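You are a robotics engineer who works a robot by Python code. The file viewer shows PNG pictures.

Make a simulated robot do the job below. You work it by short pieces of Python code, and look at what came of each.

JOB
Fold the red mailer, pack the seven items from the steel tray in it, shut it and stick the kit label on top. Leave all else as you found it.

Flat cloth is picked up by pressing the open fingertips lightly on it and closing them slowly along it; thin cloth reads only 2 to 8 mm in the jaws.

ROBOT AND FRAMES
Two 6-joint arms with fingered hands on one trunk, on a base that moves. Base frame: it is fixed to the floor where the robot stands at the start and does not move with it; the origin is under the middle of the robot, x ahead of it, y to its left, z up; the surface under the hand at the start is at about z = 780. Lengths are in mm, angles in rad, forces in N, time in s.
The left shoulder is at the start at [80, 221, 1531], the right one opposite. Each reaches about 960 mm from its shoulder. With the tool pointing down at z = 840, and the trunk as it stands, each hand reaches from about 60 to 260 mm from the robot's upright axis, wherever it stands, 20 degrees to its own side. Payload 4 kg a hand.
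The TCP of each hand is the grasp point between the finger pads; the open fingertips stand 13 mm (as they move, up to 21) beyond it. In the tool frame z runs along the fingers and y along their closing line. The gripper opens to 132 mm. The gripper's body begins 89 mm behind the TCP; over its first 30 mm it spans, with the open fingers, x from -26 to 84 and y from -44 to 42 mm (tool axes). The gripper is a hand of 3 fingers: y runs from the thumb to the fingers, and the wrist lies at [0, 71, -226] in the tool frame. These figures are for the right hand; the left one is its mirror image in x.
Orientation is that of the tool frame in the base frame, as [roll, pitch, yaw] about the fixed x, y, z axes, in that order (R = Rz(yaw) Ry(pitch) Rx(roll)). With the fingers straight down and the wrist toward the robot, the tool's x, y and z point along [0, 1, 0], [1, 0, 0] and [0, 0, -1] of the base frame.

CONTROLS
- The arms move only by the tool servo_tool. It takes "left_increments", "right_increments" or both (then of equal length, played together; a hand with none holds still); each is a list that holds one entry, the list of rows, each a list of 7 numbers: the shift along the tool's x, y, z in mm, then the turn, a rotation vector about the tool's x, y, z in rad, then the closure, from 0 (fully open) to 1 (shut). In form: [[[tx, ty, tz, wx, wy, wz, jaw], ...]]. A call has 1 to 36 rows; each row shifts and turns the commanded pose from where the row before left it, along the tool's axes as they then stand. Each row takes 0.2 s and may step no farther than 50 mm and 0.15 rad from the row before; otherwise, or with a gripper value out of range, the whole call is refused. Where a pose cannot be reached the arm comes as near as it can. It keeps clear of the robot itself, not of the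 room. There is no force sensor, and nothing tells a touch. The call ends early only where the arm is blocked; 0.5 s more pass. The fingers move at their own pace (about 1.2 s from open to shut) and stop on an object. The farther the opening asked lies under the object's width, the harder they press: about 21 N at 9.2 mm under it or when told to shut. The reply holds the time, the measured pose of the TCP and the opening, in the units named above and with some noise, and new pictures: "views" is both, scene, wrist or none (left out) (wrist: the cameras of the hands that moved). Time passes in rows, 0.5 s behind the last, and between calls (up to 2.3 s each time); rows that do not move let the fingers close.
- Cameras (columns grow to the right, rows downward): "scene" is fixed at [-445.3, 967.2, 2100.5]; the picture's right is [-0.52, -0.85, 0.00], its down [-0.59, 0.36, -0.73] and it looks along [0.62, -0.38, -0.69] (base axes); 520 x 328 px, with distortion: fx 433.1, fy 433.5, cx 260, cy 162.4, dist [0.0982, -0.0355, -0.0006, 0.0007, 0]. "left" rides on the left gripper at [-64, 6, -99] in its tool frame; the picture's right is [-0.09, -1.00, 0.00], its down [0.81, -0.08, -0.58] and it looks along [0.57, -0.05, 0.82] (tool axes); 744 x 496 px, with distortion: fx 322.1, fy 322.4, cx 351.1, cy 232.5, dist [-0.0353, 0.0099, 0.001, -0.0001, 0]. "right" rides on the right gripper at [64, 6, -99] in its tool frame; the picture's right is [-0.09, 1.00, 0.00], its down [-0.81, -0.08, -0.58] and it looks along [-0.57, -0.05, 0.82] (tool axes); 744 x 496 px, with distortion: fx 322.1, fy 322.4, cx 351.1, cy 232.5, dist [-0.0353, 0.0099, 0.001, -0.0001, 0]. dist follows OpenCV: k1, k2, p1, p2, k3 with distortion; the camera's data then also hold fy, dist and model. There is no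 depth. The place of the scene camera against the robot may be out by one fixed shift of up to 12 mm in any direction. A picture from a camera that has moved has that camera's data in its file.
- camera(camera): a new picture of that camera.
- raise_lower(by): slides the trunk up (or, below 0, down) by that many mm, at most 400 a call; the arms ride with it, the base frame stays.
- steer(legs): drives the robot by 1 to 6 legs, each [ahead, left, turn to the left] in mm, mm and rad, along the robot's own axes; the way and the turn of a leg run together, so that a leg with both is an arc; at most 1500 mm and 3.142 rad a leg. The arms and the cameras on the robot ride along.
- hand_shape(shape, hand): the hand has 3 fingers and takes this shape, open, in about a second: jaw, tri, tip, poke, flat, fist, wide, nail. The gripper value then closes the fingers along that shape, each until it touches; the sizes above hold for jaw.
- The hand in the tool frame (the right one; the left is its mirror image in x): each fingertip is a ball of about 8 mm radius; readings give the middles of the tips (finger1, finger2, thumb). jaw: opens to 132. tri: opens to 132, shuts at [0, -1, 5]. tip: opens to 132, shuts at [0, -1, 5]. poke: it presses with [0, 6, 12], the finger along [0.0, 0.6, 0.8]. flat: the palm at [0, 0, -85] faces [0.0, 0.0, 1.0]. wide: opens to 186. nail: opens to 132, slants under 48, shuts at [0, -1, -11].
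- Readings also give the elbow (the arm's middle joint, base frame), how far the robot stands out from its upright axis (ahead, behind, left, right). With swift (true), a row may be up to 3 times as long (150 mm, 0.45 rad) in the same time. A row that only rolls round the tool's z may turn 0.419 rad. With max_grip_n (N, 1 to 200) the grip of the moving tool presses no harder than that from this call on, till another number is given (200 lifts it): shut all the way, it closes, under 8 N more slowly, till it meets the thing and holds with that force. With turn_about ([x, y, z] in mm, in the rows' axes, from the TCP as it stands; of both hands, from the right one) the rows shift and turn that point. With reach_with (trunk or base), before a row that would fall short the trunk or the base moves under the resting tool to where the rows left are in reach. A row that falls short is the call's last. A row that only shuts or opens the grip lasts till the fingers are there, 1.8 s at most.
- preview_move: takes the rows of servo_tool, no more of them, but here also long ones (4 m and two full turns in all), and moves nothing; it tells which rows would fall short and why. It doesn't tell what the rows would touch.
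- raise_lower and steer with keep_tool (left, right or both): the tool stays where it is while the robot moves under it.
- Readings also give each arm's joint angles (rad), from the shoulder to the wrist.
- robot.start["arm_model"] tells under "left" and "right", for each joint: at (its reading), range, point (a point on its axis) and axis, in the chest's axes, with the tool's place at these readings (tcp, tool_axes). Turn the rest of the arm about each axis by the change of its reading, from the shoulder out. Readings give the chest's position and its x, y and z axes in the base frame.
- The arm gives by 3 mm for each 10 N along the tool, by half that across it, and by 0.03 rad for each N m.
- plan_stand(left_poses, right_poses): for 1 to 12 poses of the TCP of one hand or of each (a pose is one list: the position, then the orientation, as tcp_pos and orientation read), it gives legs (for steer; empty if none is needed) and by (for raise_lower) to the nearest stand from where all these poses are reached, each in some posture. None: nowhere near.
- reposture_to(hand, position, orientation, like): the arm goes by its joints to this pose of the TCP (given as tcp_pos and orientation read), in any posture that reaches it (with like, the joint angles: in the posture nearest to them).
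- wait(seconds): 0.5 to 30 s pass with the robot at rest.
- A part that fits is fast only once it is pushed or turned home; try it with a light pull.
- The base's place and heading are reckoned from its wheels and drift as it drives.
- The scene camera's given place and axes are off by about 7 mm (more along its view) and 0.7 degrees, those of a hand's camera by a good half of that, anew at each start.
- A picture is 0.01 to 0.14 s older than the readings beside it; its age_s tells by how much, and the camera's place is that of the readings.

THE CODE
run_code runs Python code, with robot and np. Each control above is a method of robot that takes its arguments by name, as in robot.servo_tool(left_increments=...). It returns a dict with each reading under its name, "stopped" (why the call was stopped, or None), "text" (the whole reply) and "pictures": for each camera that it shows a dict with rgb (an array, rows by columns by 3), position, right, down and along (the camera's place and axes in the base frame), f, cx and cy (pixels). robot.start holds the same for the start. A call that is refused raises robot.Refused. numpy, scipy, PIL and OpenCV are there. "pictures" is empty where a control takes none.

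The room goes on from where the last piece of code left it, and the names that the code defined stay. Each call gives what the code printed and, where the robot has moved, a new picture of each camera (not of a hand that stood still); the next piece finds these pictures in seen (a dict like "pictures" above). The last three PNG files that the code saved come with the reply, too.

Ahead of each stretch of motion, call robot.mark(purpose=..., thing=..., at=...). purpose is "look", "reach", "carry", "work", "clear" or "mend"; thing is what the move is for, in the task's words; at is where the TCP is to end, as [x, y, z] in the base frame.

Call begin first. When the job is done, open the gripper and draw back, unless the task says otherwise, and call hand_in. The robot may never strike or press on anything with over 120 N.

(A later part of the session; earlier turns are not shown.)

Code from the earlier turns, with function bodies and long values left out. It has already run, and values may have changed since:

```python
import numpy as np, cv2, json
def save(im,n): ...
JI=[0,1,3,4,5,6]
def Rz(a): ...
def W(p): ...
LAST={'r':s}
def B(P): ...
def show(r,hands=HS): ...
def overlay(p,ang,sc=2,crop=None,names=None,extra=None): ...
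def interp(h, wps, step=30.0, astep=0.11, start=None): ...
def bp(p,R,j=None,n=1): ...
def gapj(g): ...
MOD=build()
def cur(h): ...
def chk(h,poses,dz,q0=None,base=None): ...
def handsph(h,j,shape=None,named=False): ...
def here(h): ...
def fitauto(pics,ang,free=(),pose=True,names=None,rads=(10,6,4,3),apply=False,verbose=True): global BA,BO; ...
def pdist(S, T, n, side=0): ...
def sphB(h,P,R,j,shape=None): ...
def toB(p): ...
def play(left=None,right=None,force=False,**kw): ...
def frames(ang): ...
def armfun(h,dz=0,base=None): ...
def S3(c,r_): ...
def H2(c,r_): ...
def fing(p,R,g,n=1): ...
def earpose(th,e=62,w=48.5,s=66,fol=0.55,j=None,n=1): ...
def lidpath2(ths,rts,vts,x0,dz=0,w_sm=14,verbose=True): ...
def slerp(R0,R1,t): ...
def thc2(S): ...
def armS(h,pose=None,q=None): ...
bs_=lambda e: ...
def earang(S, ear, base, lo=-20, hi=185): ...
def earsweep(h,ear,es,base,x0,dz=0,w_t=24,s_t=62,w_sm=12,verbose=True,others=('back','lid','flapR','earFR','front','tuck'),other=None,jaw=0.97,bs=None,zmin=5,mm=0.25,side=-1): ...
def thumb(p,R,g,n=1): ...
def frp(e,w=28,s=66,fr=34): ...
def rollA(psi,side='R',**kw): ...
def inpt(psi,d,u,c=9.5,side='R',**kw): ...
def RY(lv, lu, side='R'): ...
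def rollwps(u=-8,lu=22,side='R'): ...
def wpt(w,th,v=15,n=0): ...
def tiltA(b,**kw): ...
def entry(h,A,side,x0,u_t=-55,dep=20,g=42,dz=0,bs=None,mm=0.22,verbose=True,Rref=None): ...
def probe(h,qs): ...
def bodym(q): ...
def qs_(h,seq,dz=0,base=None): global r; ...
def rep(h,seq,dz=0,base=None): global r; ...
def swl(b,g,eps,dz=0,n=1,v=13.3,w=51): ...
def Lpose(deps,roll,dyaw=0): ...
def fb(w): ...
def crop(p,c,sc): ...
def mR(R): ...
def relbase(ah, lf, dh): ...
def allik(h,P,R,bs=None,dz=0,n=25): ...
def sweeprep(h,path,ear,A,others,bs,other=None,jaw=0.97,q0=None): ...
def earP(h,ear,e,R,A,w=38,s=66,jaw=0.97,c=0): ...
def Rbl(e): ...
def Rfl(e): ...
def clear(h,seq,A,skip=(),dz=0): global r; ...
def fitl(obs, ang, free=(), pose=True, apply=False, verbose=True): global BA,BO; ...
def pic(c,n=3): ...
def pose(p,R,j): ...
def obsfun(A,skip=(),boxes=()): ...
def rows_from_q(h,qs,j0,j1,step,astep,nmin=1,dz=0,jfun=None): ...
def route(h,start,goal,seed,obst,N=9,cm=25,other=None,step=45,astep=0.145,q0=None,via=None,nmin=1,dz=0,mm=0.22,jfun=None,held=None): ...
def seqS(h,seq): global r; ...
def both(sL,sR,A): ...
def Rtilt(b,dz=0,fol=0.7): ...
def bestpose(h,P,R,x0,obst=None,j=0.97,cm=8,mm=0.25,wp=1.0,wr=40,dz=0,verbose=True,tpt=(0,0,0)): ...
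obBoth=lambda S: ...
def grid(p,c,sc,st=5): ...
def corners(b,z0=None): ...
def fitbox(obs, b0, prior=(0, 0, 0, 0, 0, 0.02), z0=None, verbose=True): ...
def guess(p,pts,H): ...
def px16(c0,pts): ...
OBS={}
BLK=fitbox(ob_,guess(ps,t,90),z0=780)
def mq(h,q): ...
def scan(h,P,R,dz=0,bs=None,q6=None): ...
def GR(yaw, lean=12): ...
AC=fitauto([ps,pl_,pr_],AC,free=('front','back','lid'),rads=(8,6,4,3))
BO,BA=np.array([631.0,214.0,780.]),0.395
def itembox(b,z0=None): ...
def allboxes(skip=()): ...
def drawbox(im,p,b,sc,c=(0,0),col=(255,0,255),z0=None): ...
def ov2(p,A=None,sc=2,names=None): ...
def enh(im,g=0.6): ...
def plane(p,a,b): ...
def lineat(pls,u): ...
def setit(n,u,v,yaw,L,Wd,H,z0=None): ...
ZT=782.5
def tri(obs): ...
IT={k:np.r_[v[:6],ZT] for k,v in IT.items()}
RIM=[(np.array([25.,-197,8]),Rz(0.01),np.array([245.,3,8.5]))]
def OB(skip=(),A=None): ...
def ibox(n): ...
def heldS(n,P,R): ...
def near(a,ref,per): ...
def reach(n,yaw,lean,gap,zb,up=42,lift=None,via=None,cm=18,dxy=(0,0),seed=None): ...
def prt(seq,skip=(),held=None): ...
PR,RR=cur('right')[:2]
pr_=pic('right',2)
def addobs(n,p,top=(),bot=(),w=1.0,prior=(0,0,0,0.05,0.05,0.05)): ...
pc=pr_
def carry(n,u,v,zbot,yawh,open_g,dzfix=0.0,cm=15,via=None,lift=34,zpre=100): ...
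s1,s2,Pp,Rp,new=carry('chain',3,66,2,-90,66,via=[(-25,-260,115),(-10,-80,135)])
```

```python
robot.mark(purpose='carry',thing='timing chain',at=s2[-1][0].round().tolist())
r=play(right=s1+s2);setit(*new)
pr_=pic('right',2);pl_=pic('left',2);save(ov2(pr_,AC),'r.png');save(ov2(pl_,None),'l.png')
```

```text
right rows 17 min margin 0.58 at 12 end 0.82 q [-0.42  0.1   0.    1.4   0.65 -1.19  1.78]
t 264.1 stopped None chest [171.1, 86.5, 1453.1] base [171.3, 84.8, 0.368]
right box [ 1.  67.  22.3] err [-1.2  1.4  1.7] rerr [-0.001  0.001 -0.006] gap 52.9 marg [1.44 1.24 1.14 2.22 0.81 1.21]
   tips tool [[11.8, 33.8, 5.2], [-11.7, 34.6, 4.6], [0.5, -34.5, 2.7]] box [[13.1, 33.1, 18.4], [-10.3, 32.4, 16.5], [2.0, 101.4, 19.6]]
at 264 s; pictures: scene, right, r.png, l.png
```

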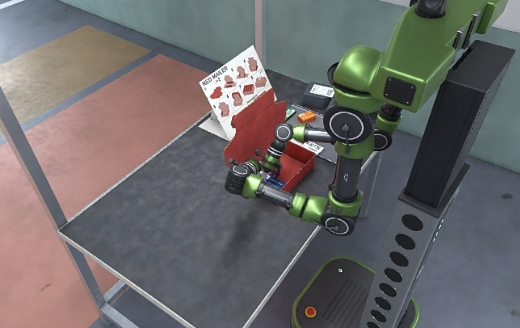

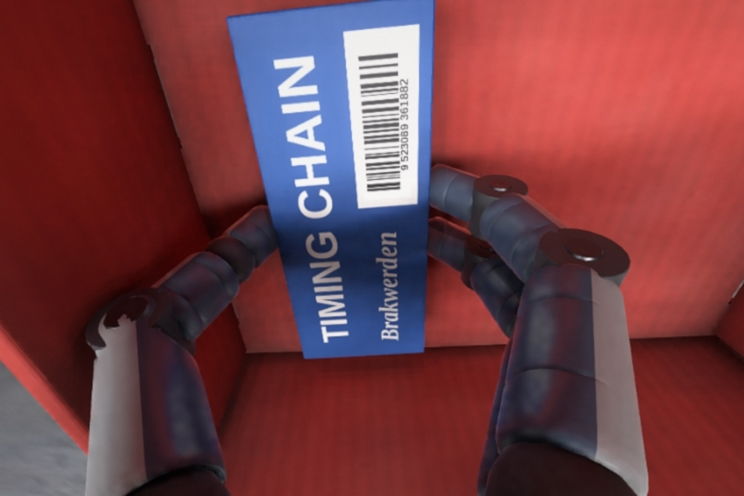

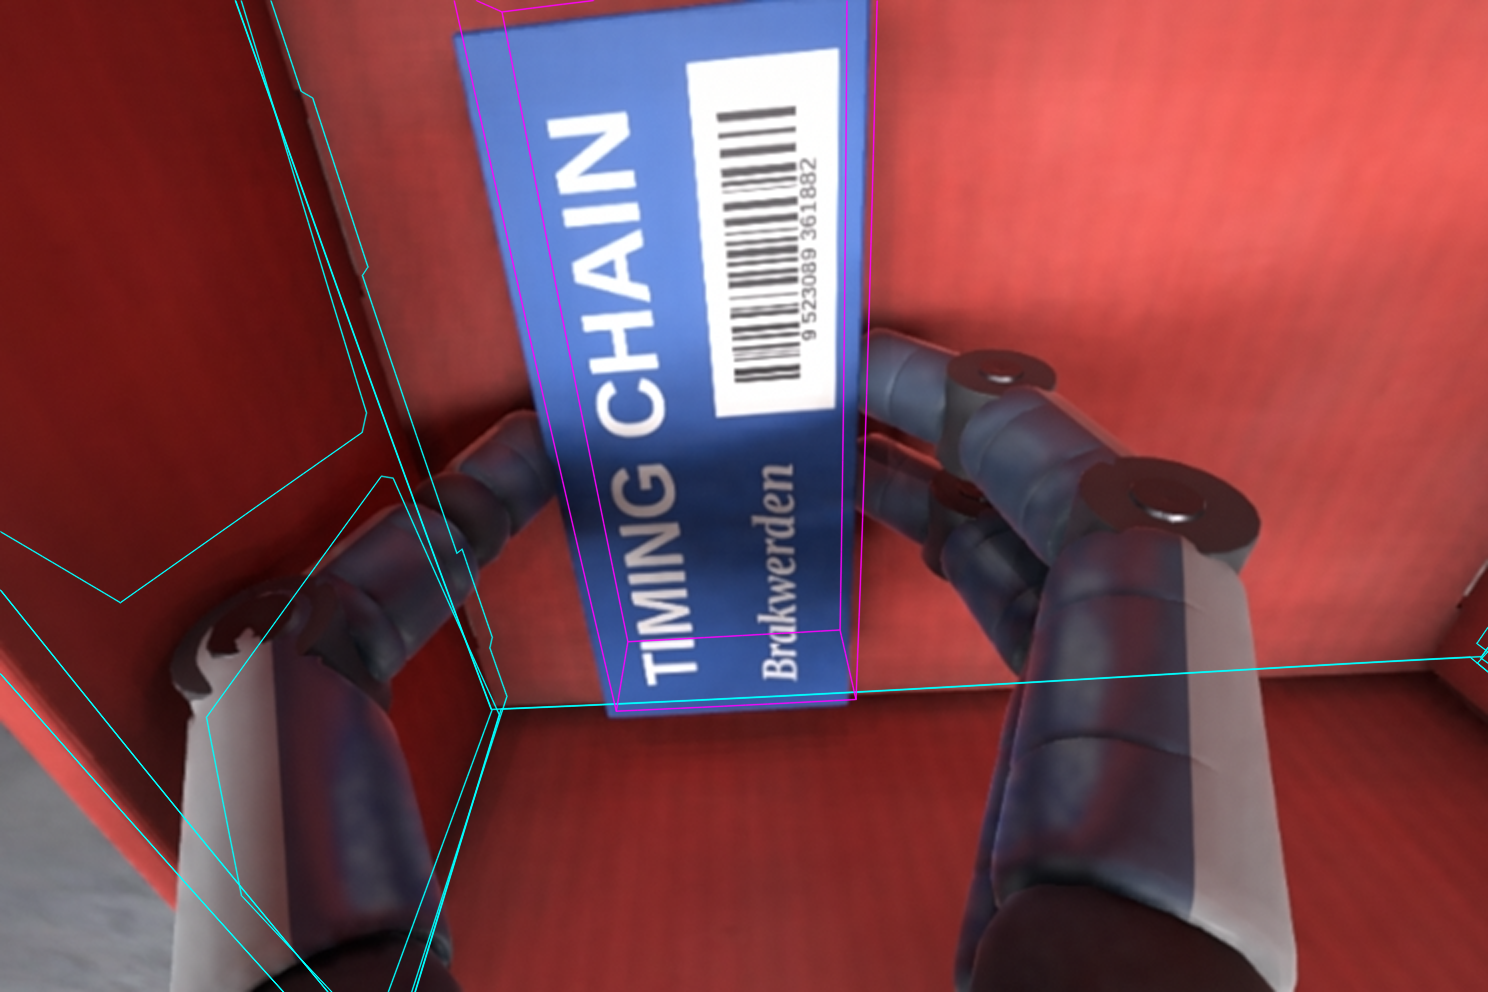

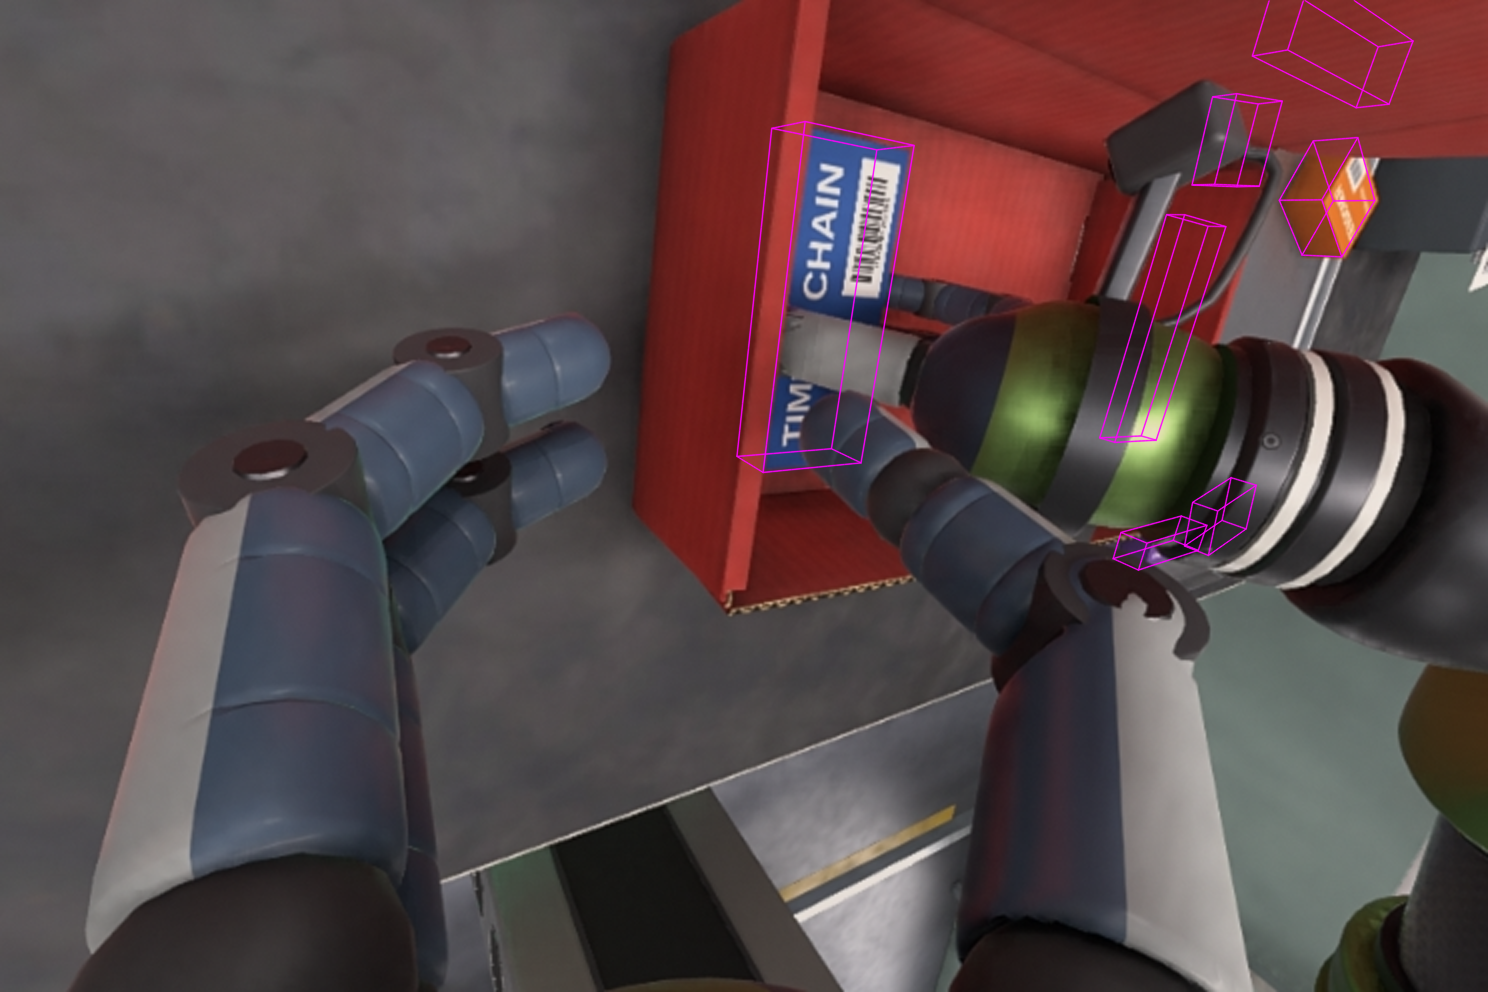

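```python
ps=pic('scene',4)
A30=fitauto([ps],AC,free=('lid','back'),rads=(8,6,4,3))
obs=[(pr_,'base',(-92,-100),(-92,100),1,[H2(495,706),H2(950,688),H2(1430,673)]),
     (pr_,'base',(-80,131),(80,131),1,[H2(495,706),H2(400,365),H2(270,10)]),
     (pl_,'outL',(-90,139.5),(90,139.5),-1,[H2(633,505),H2(670,50)]),
     (pl_,'outL',(-93.5,139.5),(-93.5,223),-1,[H2(633,505),H2(727,608)]),
     (pl_,'base',(92,-100),(92,100),1,[H2(830,92),H2(1100,177)])]
fitl(obs,AC)
save(overlay(ps,AC,5,crop=(200,70,340,245)),'s.png')
```

```text
fit BO [625.6 215.  780. ] BA 0.3650 {'lid': 2.3, 'back': 82.8} n [170] med 0.31
BO [628.5 216.2 780. ] BA 0.3679 {} res [-0.8  1.  -0.4 -1.2  4.4 -3.2  0.1 -0.3 -2.9 -0.6 -0.5 -1.9]
at 264 s; pictures: s.png
```

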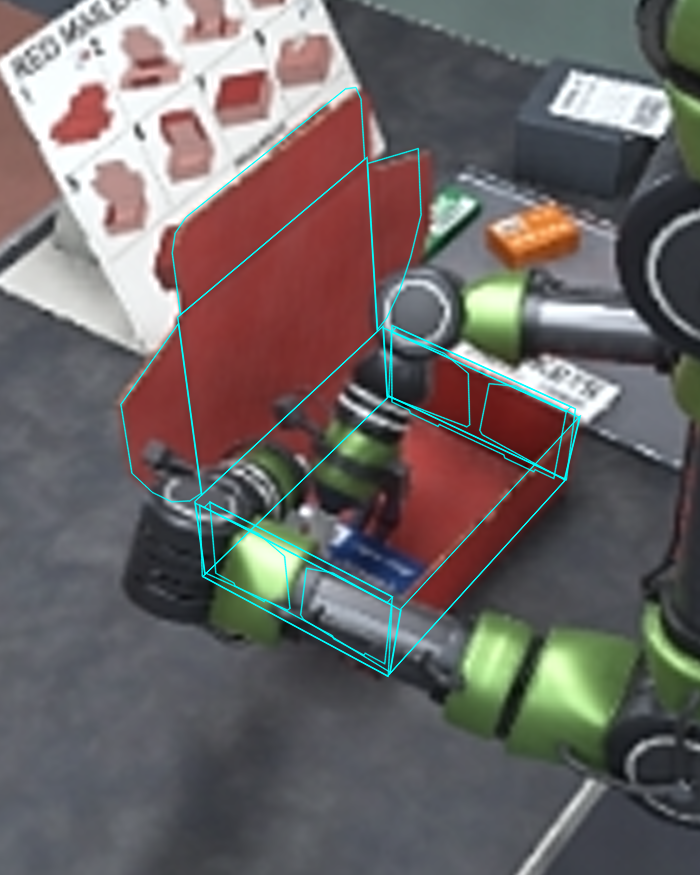

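```python
import inspect
pS=pic('scene',4);pL=pic('left',3);pR=pic('right',3)
RIMW=[(W(c),Rz(BA)@Rb_,hs) for c,Rb_,hs in RIM]
A2=fitauto([pS,pL,pR],AC,free=('front','back','lid'),apply=False)
show(LAST['r'])
```

```text
fit BO [634.3 215.3 780. ] BA 0.3670 {'front': 82.9, 'back': 86.3, 'lid': -0.4} n [160, 31, 7] med 0.35
t 264.1 stopped None chest [171.1, 86.5, 1453.1] base [171.3, 84.8, 0.368]
left box [ -9.8 195.2 149. ] err [0.2 0.4 0.2] rerr [ 0.    -0.001 -0.001] gap 37.2 marg [1.61 1.   0.69 1.67 0.37 1.57]
   tips tool [[-12.1, 25.8, 5.2], [12.4, 26.9, 5.1], [0.5, -28.2, 4.1]] box [[3.4, 217.6, 136.2], [-20.2, 215.8, 129.6], [-9.3, 168.1, 157.7]]
right box [ 1.  67.  22.3] err [-1.2  1.4  1.7] rerr [-0.001  0.001 -0.006] gap 52.9 marg [1.44 1.24 1.14 2.22 0.81 1.21]
   tips tool [[11.8, 33.8, 5.2], [-11.7, 34.6, 4.6], [0.5, -34.5, 2.7]] box [[13.1, 33.1, 18.4], [-10.3, 32.4, 16.5], [2.0, 101.4, 19.6]]
at 264 s; pictures: none, as the robot has not moved
```

```python
BO_old,BA_old=BO.copy(),BA
BO=np.array([634.3,215.3,780.]);BA=0.367
save(overlay(pS,A2,5,crop=(170,90,330,230)),'a.png');save(overlay(pL,A2,2),'b.png');save(overlay(pR,A2,2),'c.png')
BO,BA=BO_old,BA_old
```

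```text
at 264 s; pictures: a.png, b.png, c.png
```

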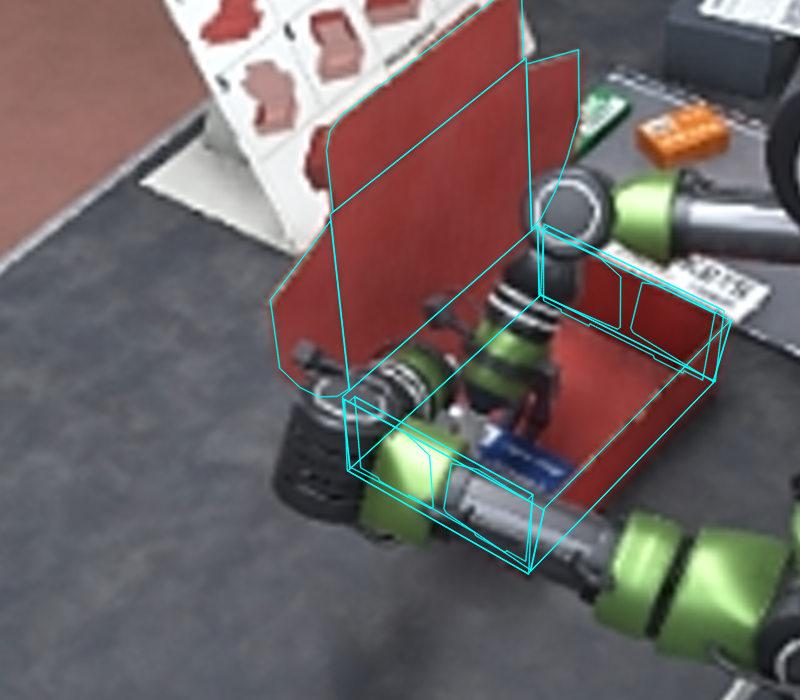

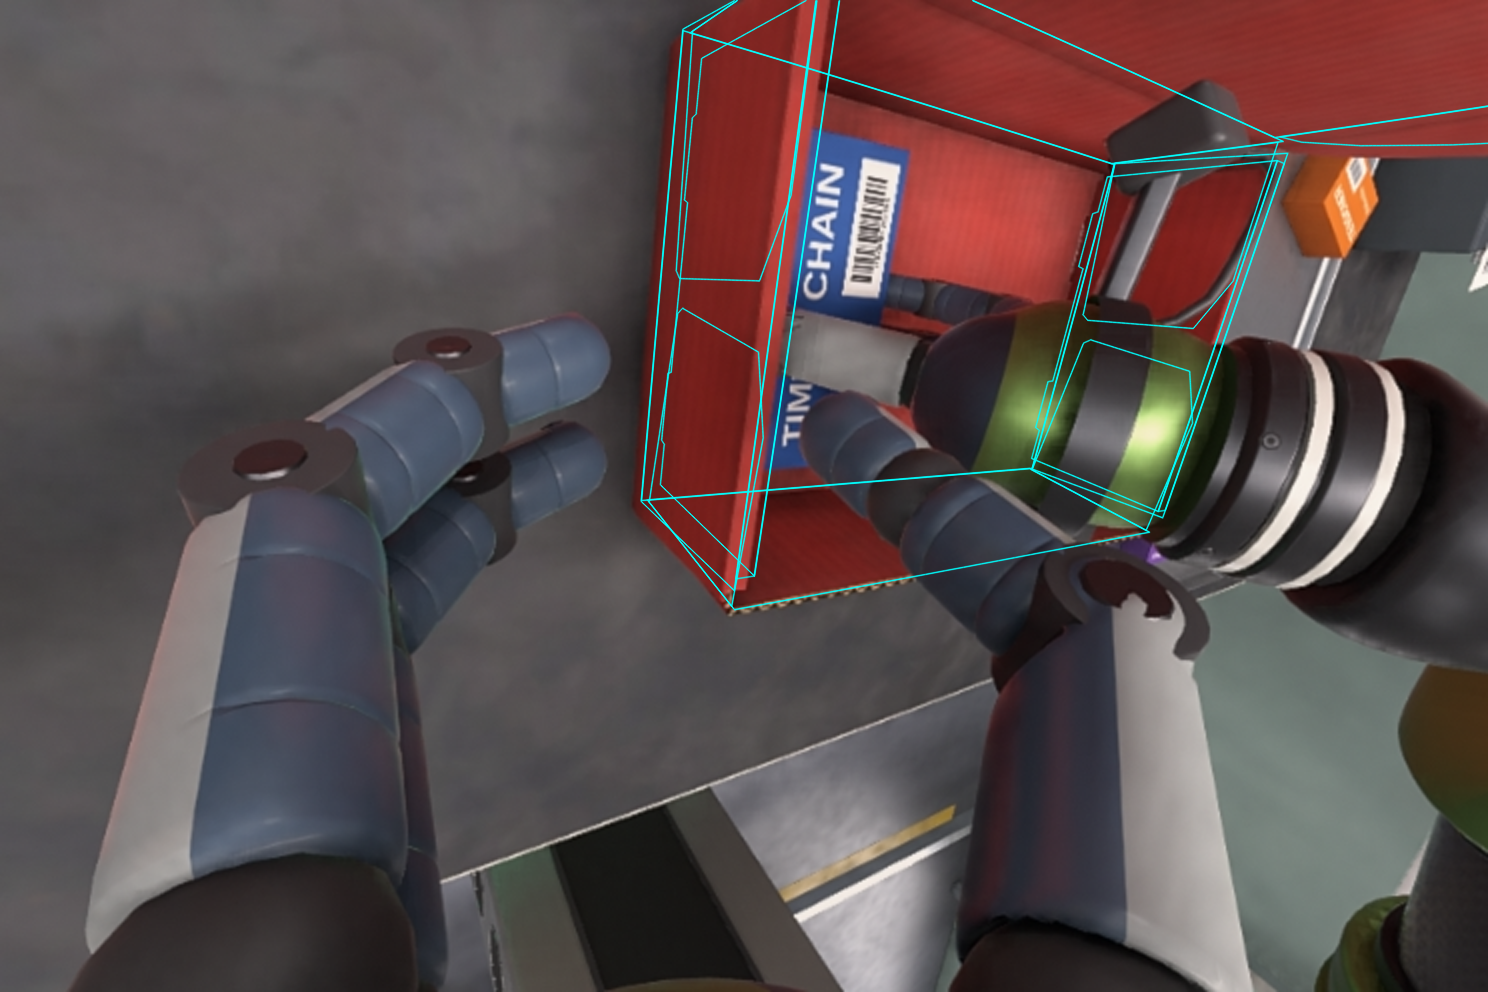

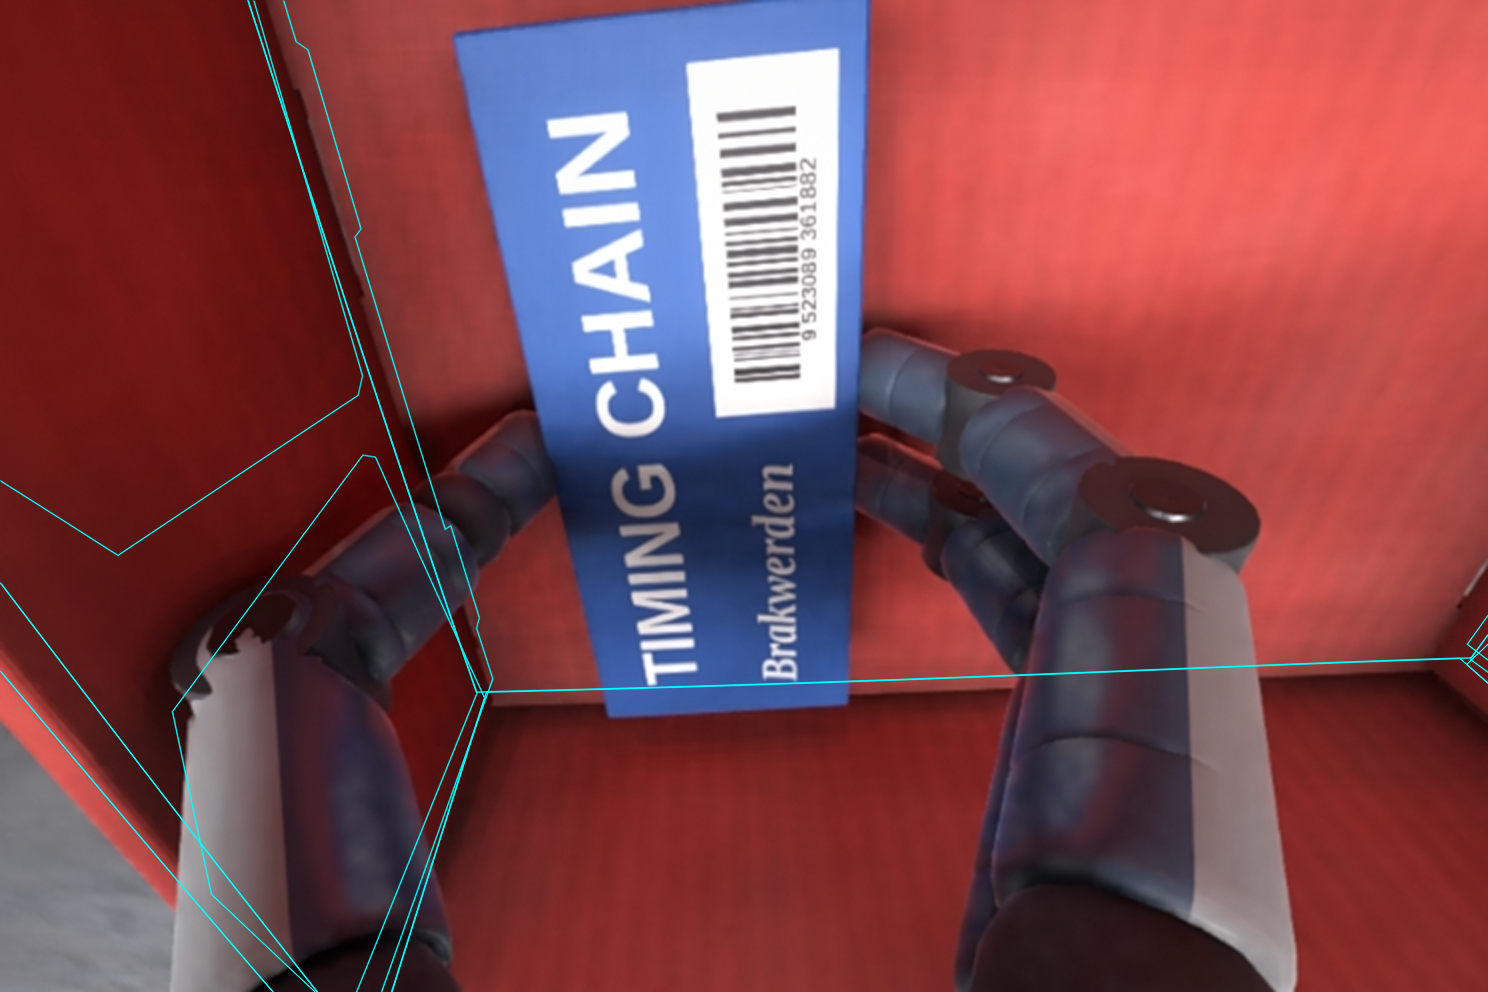

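```python
BO=np.array([628.,216.,780.]);BA=0.367
RIM=[(B(c),Rz(-BA)@Rb_,hs) for c,Rb_,hs in RIMW]
print(RIM)
save(overlay(pS,AC,5,crop=(170,90,330,230)),'a.png');save(ov2(pL,AC,2),'b.png');save(ov2(pR,AC,2),'c.png')
for n in IT: print(n,[np.round(x,1) for x in ibox(n)])
print(cur('right')[0],cur('left')[0])
```

```text
[(array([  32.588, -199.166,    8.   ]), array([[ 0.999, -0.038,  0.   ],
       [ 0.038,  0.999,  0.   ],
       [ 0.   ,  0.   ,  1.   ]]), array([245. ,   3. ,   8.5]))]
guide [array([ 202. , -333.5,    2.5]), np.float64(-88.5), array([165.8,  39.8,  18.2])]
tens [array([ 115.4, -392.4,    2.5]), np.float64(-114.7), array([74.7, 47.8, 25. ])]
chain [array([ 3.2, 63.1,  2. ]), np.float64(1.6), array([141.5,  56.9,  23. ])]
seal [array([ 129.4, -251.7,    2.5]), np.float64(-82.3), array([56.4, 50.1, 13.1])]
gask [array([   6.1, -234.9,    2.5]), np.float64(-0.1), array([148. ,  54. ,  10.8])]
sealant [array([-157. , -324.3,    2.5]), np.float64(-86.5), array([90.5, 23.3, 20.3])]
bolts [array([-143. , -416. ,    2.5]), np.float64(-71.2), array([59.5, 45.7, 19.7])]
[ 2.451 62.659 20.575] [-13.359 191.549 148.8  ]
at 264 s; pictures: a.png, b.png, c.png
```

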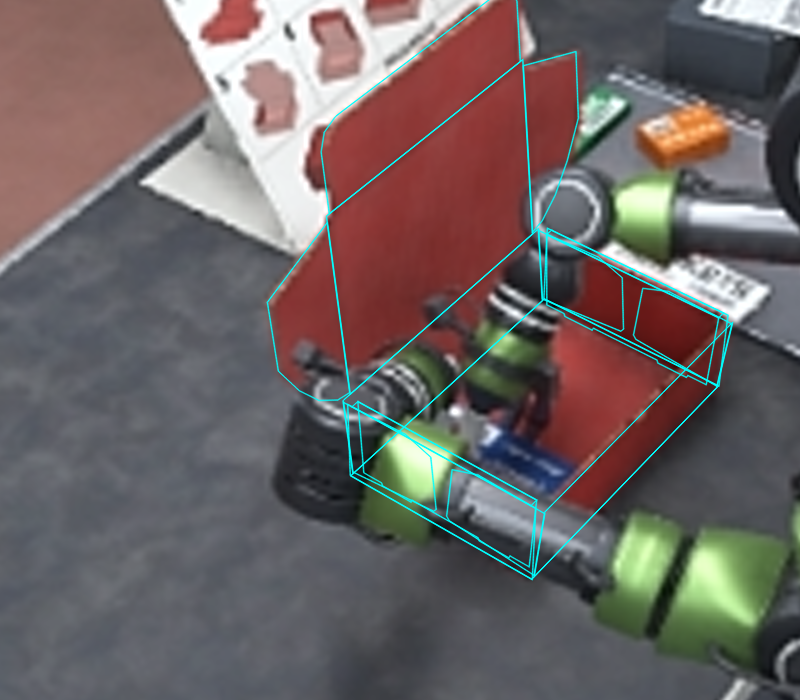

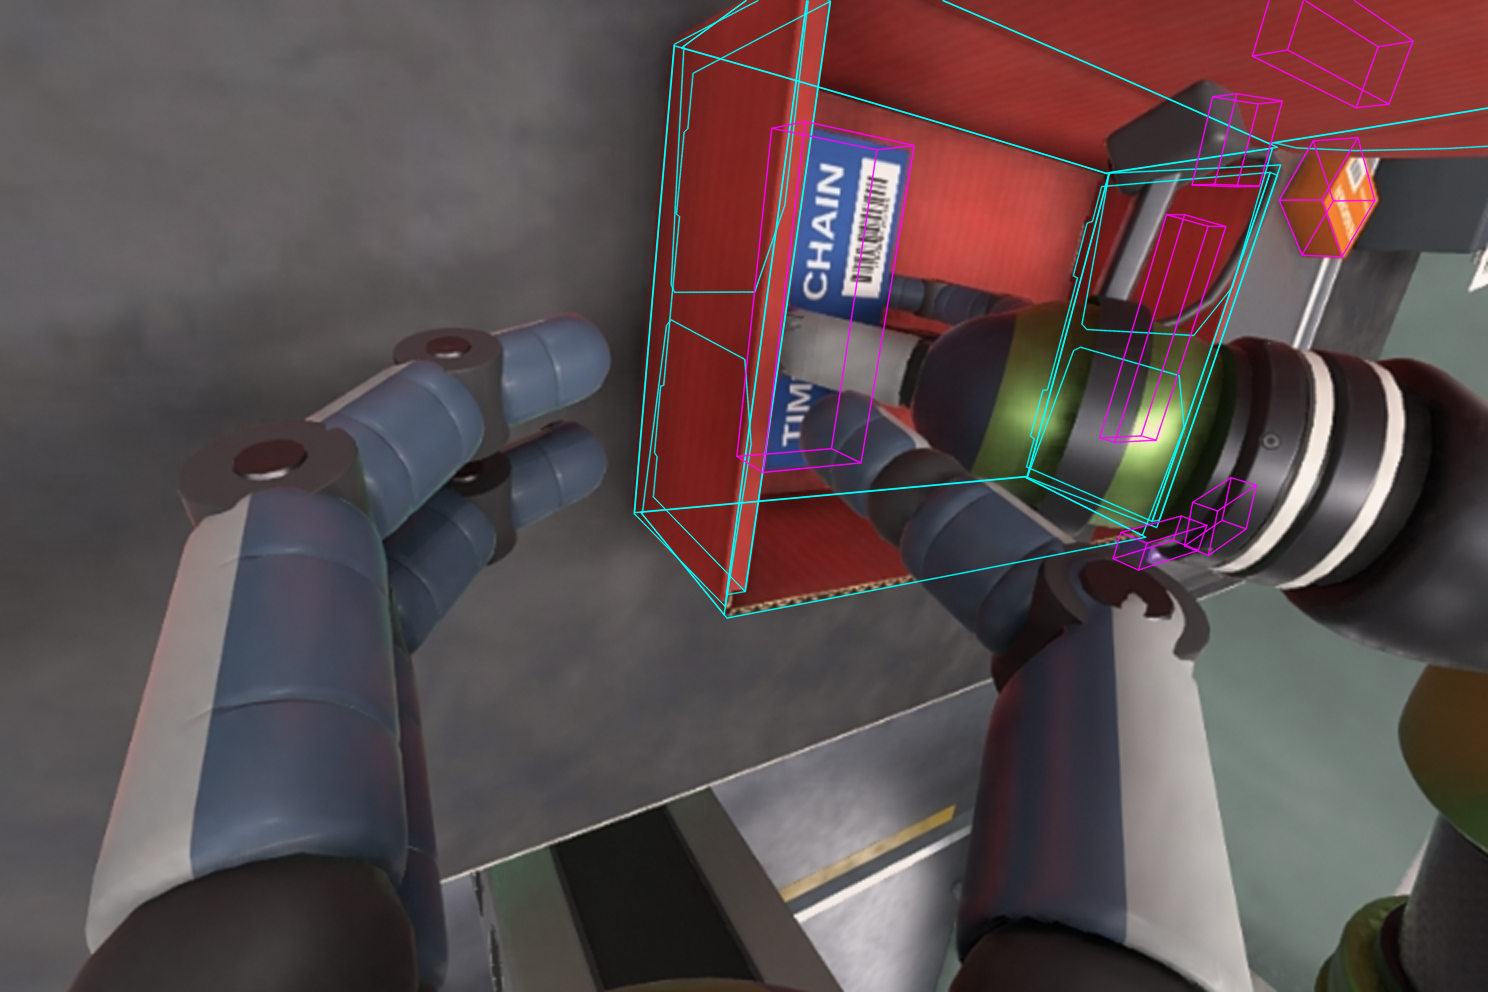

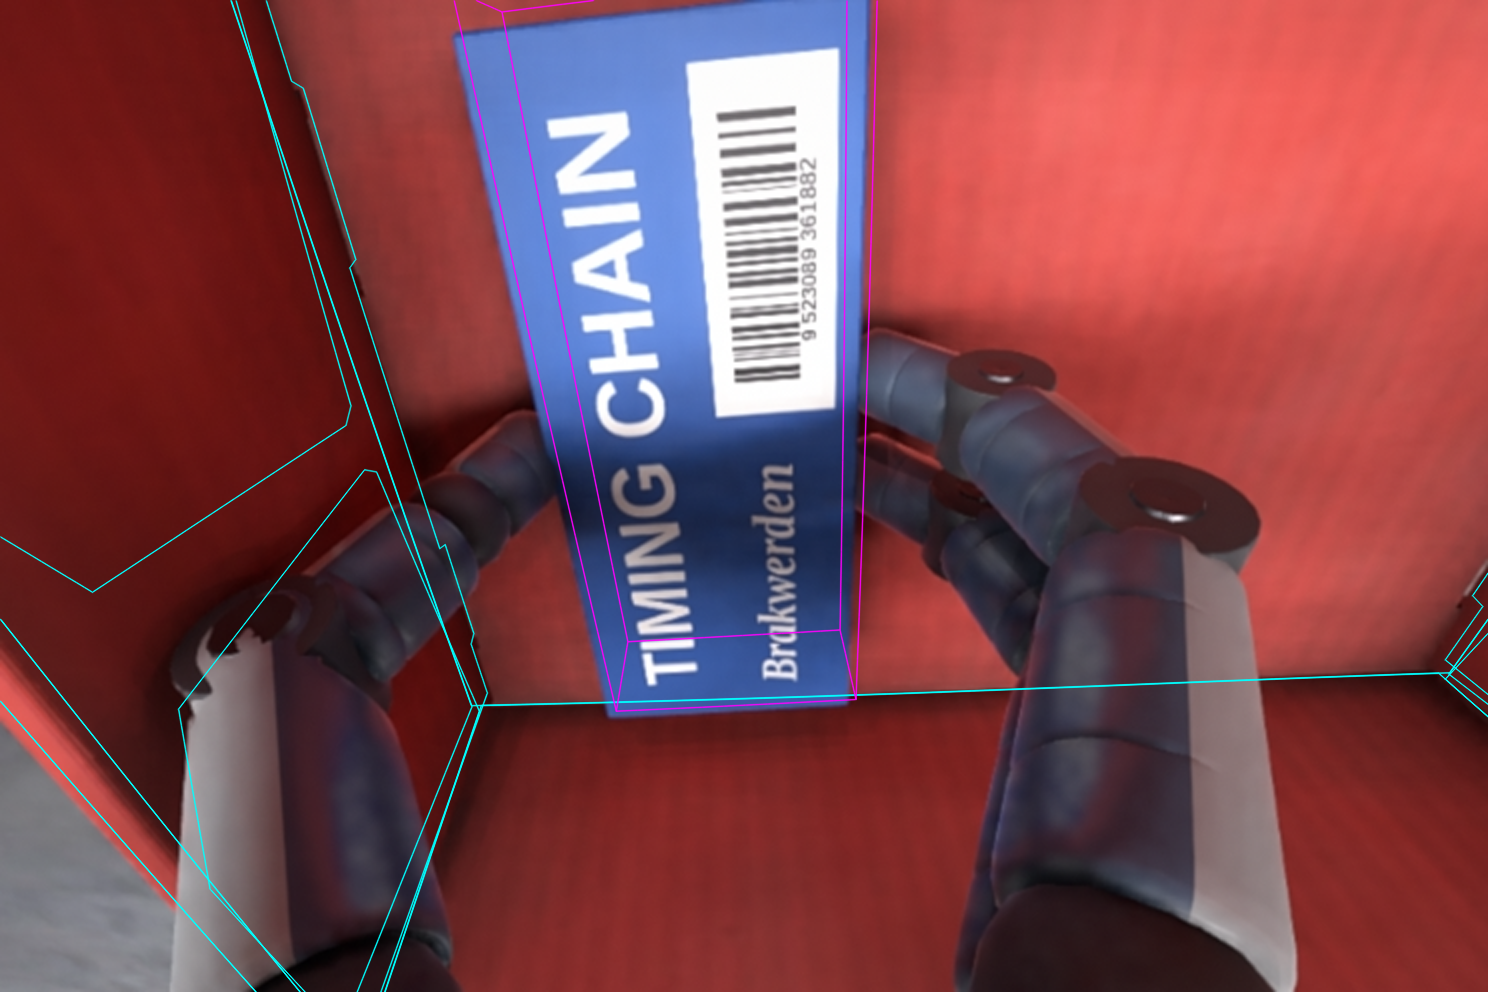

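```python
for g in (20,40,53,60,66,80,100):
    S=handsph('right',gapj(g),'jaw');m=S[:,2]>-85
    print(g,'ymin',(S[m,1]-S[m,3]).min().round(1),'at z',S[m][(S[m,1]-S[m,3]).argmin(),2].round(),'ymax',(S[m,1]+S[m,3]).max().round(1))
print(handsph('right',gapj(53),'jaw').round(0))
```

```text
20 ymin -53.5 at z -41.0 ymax 53.5
40 ymin -55.4 at z -41.0 ymax 55.4
53 ymin -56.7 at z -42.0 ymax 56.7
60 ymin -57.4 at z -43.0 ymax 57.4
66 ymin -58.0 at z -43.0 ymax 58.0
80 ymin -59.4 at z -44.0 ymax 59.4
100 ymin -66.5 at z 11.0 ymax 66.5
[[  12.   34.   13.    8.]
 [  12.   36.    2.    9.]
 [  12.   38.  -10.   10.]
 [  12.   40.  -20.   11.]
 [  12.   42.  -31.   12.]
 [  12.   43.  -42.   14.]
 [  12.   38.  -57.   14.]
 [  12.   34.  -71.   14.]
 [  12.   29.  -86.   15.]
 [ -12.   34.   13.    8.]
 [ -12.   36.    2.    9.]
 [ -12.   38.  -10.   10.]
 [ -12.   40.  -20.   11.]
 [ -12.   42.  -31.   12.]
 [ -12.   43.  -42.   14.]
 [ -12.   38.  -57.   14.]
 [ -12.   34.  -71.   14.]
 [ -12.   29.  -86.   15.]
 [   0.  -34.   13.    8.]
 [   0.  -36.    2.    9.]
 [   0.  -38.  -10.   10.]
 [   0.  -40.  -20.   11.]
 [   0.  -42.  -31.   12.]
 [   0.  -43.  -42.   14.]
 [   0.  -38.  -57.   14.]
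 [   0.  -34.  -71.   14.]
 [   0.  -29.  -86.   15.]
 [   0.   17. -112.   28.]
 [   0.  -17. -112.   28.]
 [   0.    5. -150.   45.]
 [   0.   38. -188.   45.]
 [   0.   71. -226.   56.]
 [  64.    6. -108.   21.]
 [  42.    6. -120.   18.]]
at 264 s; pictures: none, as the robot has not moved
```

```python
setit('chain',2,64.5,1.3,141.5,56,23,2)
Pc,Rc_=cur('right')[:2]
jo=gapj(64)
rel=interp('right',[bp(Pc+[0,0,0.5],Rc_,jo,1),bp(Pc+[0,0,1.5],Rc_,jo,3)])
def reach2(n,yaw,lean,gap,zb,up=42,pre=None,via=None,cm=22,dxy=(0,0),seed=None,N=7):
    c,ya,dim=ibox(n);R=GR(yaw,lean);P=np.array([c[0]+dxy[0],c[1]+dxy[1],zb])-R@np.array([0,0,4.6])
    s=list(pre) if pre else []
    st=s[-1] if s else here('right')[0];j0=st[2]
    s+=route('right',st,pose(P+[0,0,up],R,gapj(gap)),seed if seed is not None else [0.5,0.1,0,1.4,0,-1.3,np.clip(1.3+np.radians(-90-yaw),0,2.7)],OB(),N=N,via=via,cm=cm,other=lambda x:armS('left'),jfun=lambda f:j0+(gapj(gap)-j0)*min(1,f*2))
    s2=interp('right',[bp(P+[0,0,14],R,gapj(gap)),bp(P,R,gapj(gap))],start=s[-1],step=30)
    return s,s2,P,R
up_=interp('right',[bp(Pc+[0,-1,22],Rc_,jo),bp(Pc+[-2,-6,60],Rc_,jo)],start=rel[-1],step=40)
s1,s2,P,R=reach2('tens',-114.7,12,97,17.5,pre=up_,via=[(-15,-20,135),(0,-200,135)],cm=25)
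prt(s1+s2)
```

```text
right 15 rows; margin 0.56 (row 12, joint 4) body 0.47 (row 9) low 0
(2,62,43|1) (0,57,81|23) (7,15,93|38) (12,-26,105|42) (18,-68,116|14) (25,-110,123|23) (33,-153,124|31) (42,-195,119|12) (54,-236,111|23) (69,-275,100|31) (84,-314,87|49) (100,-352,75|28) (115,-392,64|21) (115,-392,36|8) (115,-392,22|0)
at 264 s; pictures: none, as the robot has not moved
```

```python
def who(seq,skip=(),held=None,h='right',A=None,sub=2):
    A=A or AC;T=frames(A);names=[n for n in MOD if not n.startswith('strip')];ck=chk(h,seq,0);out=[]
    f,inv=armfun(h,0)
    bx=[(n,itembox(b)) for n,b in IT.items() if n not in skip]+[('blk',itembox(BLK,780)),('rim',RIM[0])]
    prev=None
    for p,c in zip(seq,ck):
        best=(1e9,)
        pp=[p] if prev is None else interp(h,[(p[0],p[1],p[2],sub)],start=prev,step=999,astep=9)
        for q_ in pp:
            P,R,j=toB(q_);S0,N=handsph(h,j,None,True);S=np.c_[P+S0[:,:3]@R.T,S0[:,3]];N=list(N)
            if q_ is pp[-1]:
                FA=f(np.array(c[2])[JI])[3];S=np.r_[S,FA];N+=['fore']*len(FA)
            if held is not None: S=np.r_[S,np.c_[P+held[:,:3]@R.T,held[:,3]]];N+=['held']*len(held)
            for n in names:
                d=pdist(S,T,n);best=min(best,(d.min(),n,N[d.argmin()]))
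            for n,(c_,Rb_,hs) in bx:
                l=np.abs((S[:,:3]-c_)@Rb_)-hs;d=np.linalg.norm(np.maximum(l,0),axis=1)+np.minimum(l.max(1),0)-S[:,3];best=min(best,(d.min(),n,N[d.argmin()]))
        prev=p;out.append('(%d,%d,%d|%d %s-%s)'%(*P.round(),*best))
    rep(h,seq);print(' '.join(out))
who(s1+s2)
up_=interp('right',[bp(Pc+[0,-1,22],Rc_,jo),bp(Pc+[-3,-8,62],Rc_,jo)],start=rel[-1],step=42)
s1,s2,P,R=reach2('tens',-114.7,12,97,17.5,pre=up_,via=[(-15,-20,135),(0,-200,135)],cm=32,N=11)
who(s1+s2)
```

```text
right 15 rows; margin 0.56 (row 12, joint 4) body 0.47 (row 9) low 0
(2,62,43|1 chain-th00) (0,57,81|16 chain-th00) (7,15,93|37 lid-cam) (12,-26,105|40 lid-cam) (18,-68,116|14 inR-f200) (25,-110,123|11 outR-f200) (33,-153,124|31 inR-th00) (42,-195,119|12 outR-th00) (54,-236,111|19 outR-th00) (69,-275,100|27 flapR-th11) (84,-314,87|41 flapR-th20) (100,-352,75|28 tens-f200) (115,-392,64|20 tens-f200) (115,-392,36|8 tens-f201) (115,-392,22|5 tens-f210)
right 15 rows; margin 0.55 (row 11, joint 4) body 0.45 (row 9) low 0
(2,62,43|1 chain-th00) (-1,55,83|16 chain-th00) (6,16,103|39 lid-cam) (13,-24,122|44 lid-cam) (19,-65,137|31 inR-f200) (24,-109,141|29 outR-f200) (31,-153,139|44 inR-th00) (39,-195,131|26 outR-th00) (50,-236,118|26 flapR-th00) (65,-275,104|29 flapR-th01) (82,-314,89|41 flapR-th20) (99,-352,76|29 tens-f200) (115,-392,64|20 tens-f200) (115,-392,36|8 tens-f201) (115,-392,22|5 tens-f210)
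at 264 s; pictures: none, as the robot has not moved
```

```python
robot.mark(purpose='clear',thing='timing chain',at=up_[-1][0].round().tolist())
r=play(right=rel+up_[:1]);
robot.mark(purpose='reach',thing='tensioner',at=W(P).round().tolist())
r=play(right=s1[1:]);show(r,['right'])
pS=pic('scene',3);pL=pic('left',2);pR=pic('right',2)
save(ov2(pS,AC,3),'a.png');save(ov2(pL,AC,2),'b.png');save(ov2(pR,None,2),'c.png')
```

```text
right rows 5 min margin 0.76 at 4 end 0.76 q [-0.42  0.09  0.    1.48  0.64 -1.25  1.82]
t 266.4 stopped None chest [171.5, 88.1, 1454.2] base [171.3, 84.9, 0.368]
right box [ 3.4 62.9 44.8] err [0.9 1.2 2.2] rerr [ 0.001  0.002 -0.006] gap 63.2 marg [1.45 1.23 1.06 2.23 0.76 1.17]
   tips tool [[11.3, 40.7, 4.3], [-12.5, 38.7, 4.5], [0.5, -41.4, 3.8]] box [[16.0, 22.4, 41.6], [-7.7, 23.9, 39.0], [3.4, 104.3, 41.1]]
right rows 12 min margin 0.55 at 10 end 0.56 q [ 0.54  0.37  0.    1.15  0.72 -1.44  1.32]
t 269.6 stopped None chest [171.6, 87.1, 1454.1] base [171.3, 84.8, 0.368]
right box [ 112.9 -395.1   67. ] err [-1.6 -3.1  3. ] rerr [0.001 0.003 0.004] gap 96.4 marg [1.32 1.51 1.15 2.14 0.54 1.67]
   tips tool [[12.2, 56.9, 6.5], [-11.7, 55.9, 4.8], [-0.6, -56.3, 3.5]] box [[101.5, -452.4, 63.1], [80.3, -441.7, 59.9], [136.4, -343.9, 63.5]]
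t 269.6 stopped None chest [171.6, 87.1, 1454.1] base [171.3, 84.8, 0.368]
right box [ 112.9 -395.1   67. ] err [-1.6 -3.1  3. ] rerr [0.001 0.003 0.004] gap 96.4 marg [1.32 1.51 1.15 2.14 0.54 1.67]
   tips tool [[12.2, 56.9, 6.5], [-11.7, 55.9, 4.8], [-0.6, -56.3, 3.5]] box [[101.5, -452.4, 63.1], [80.3, -441.7, 59.9], [136.4, -343.9, 63.5]]
at 270 s; pictures: scene, right, a.png, b.png, c.png
```

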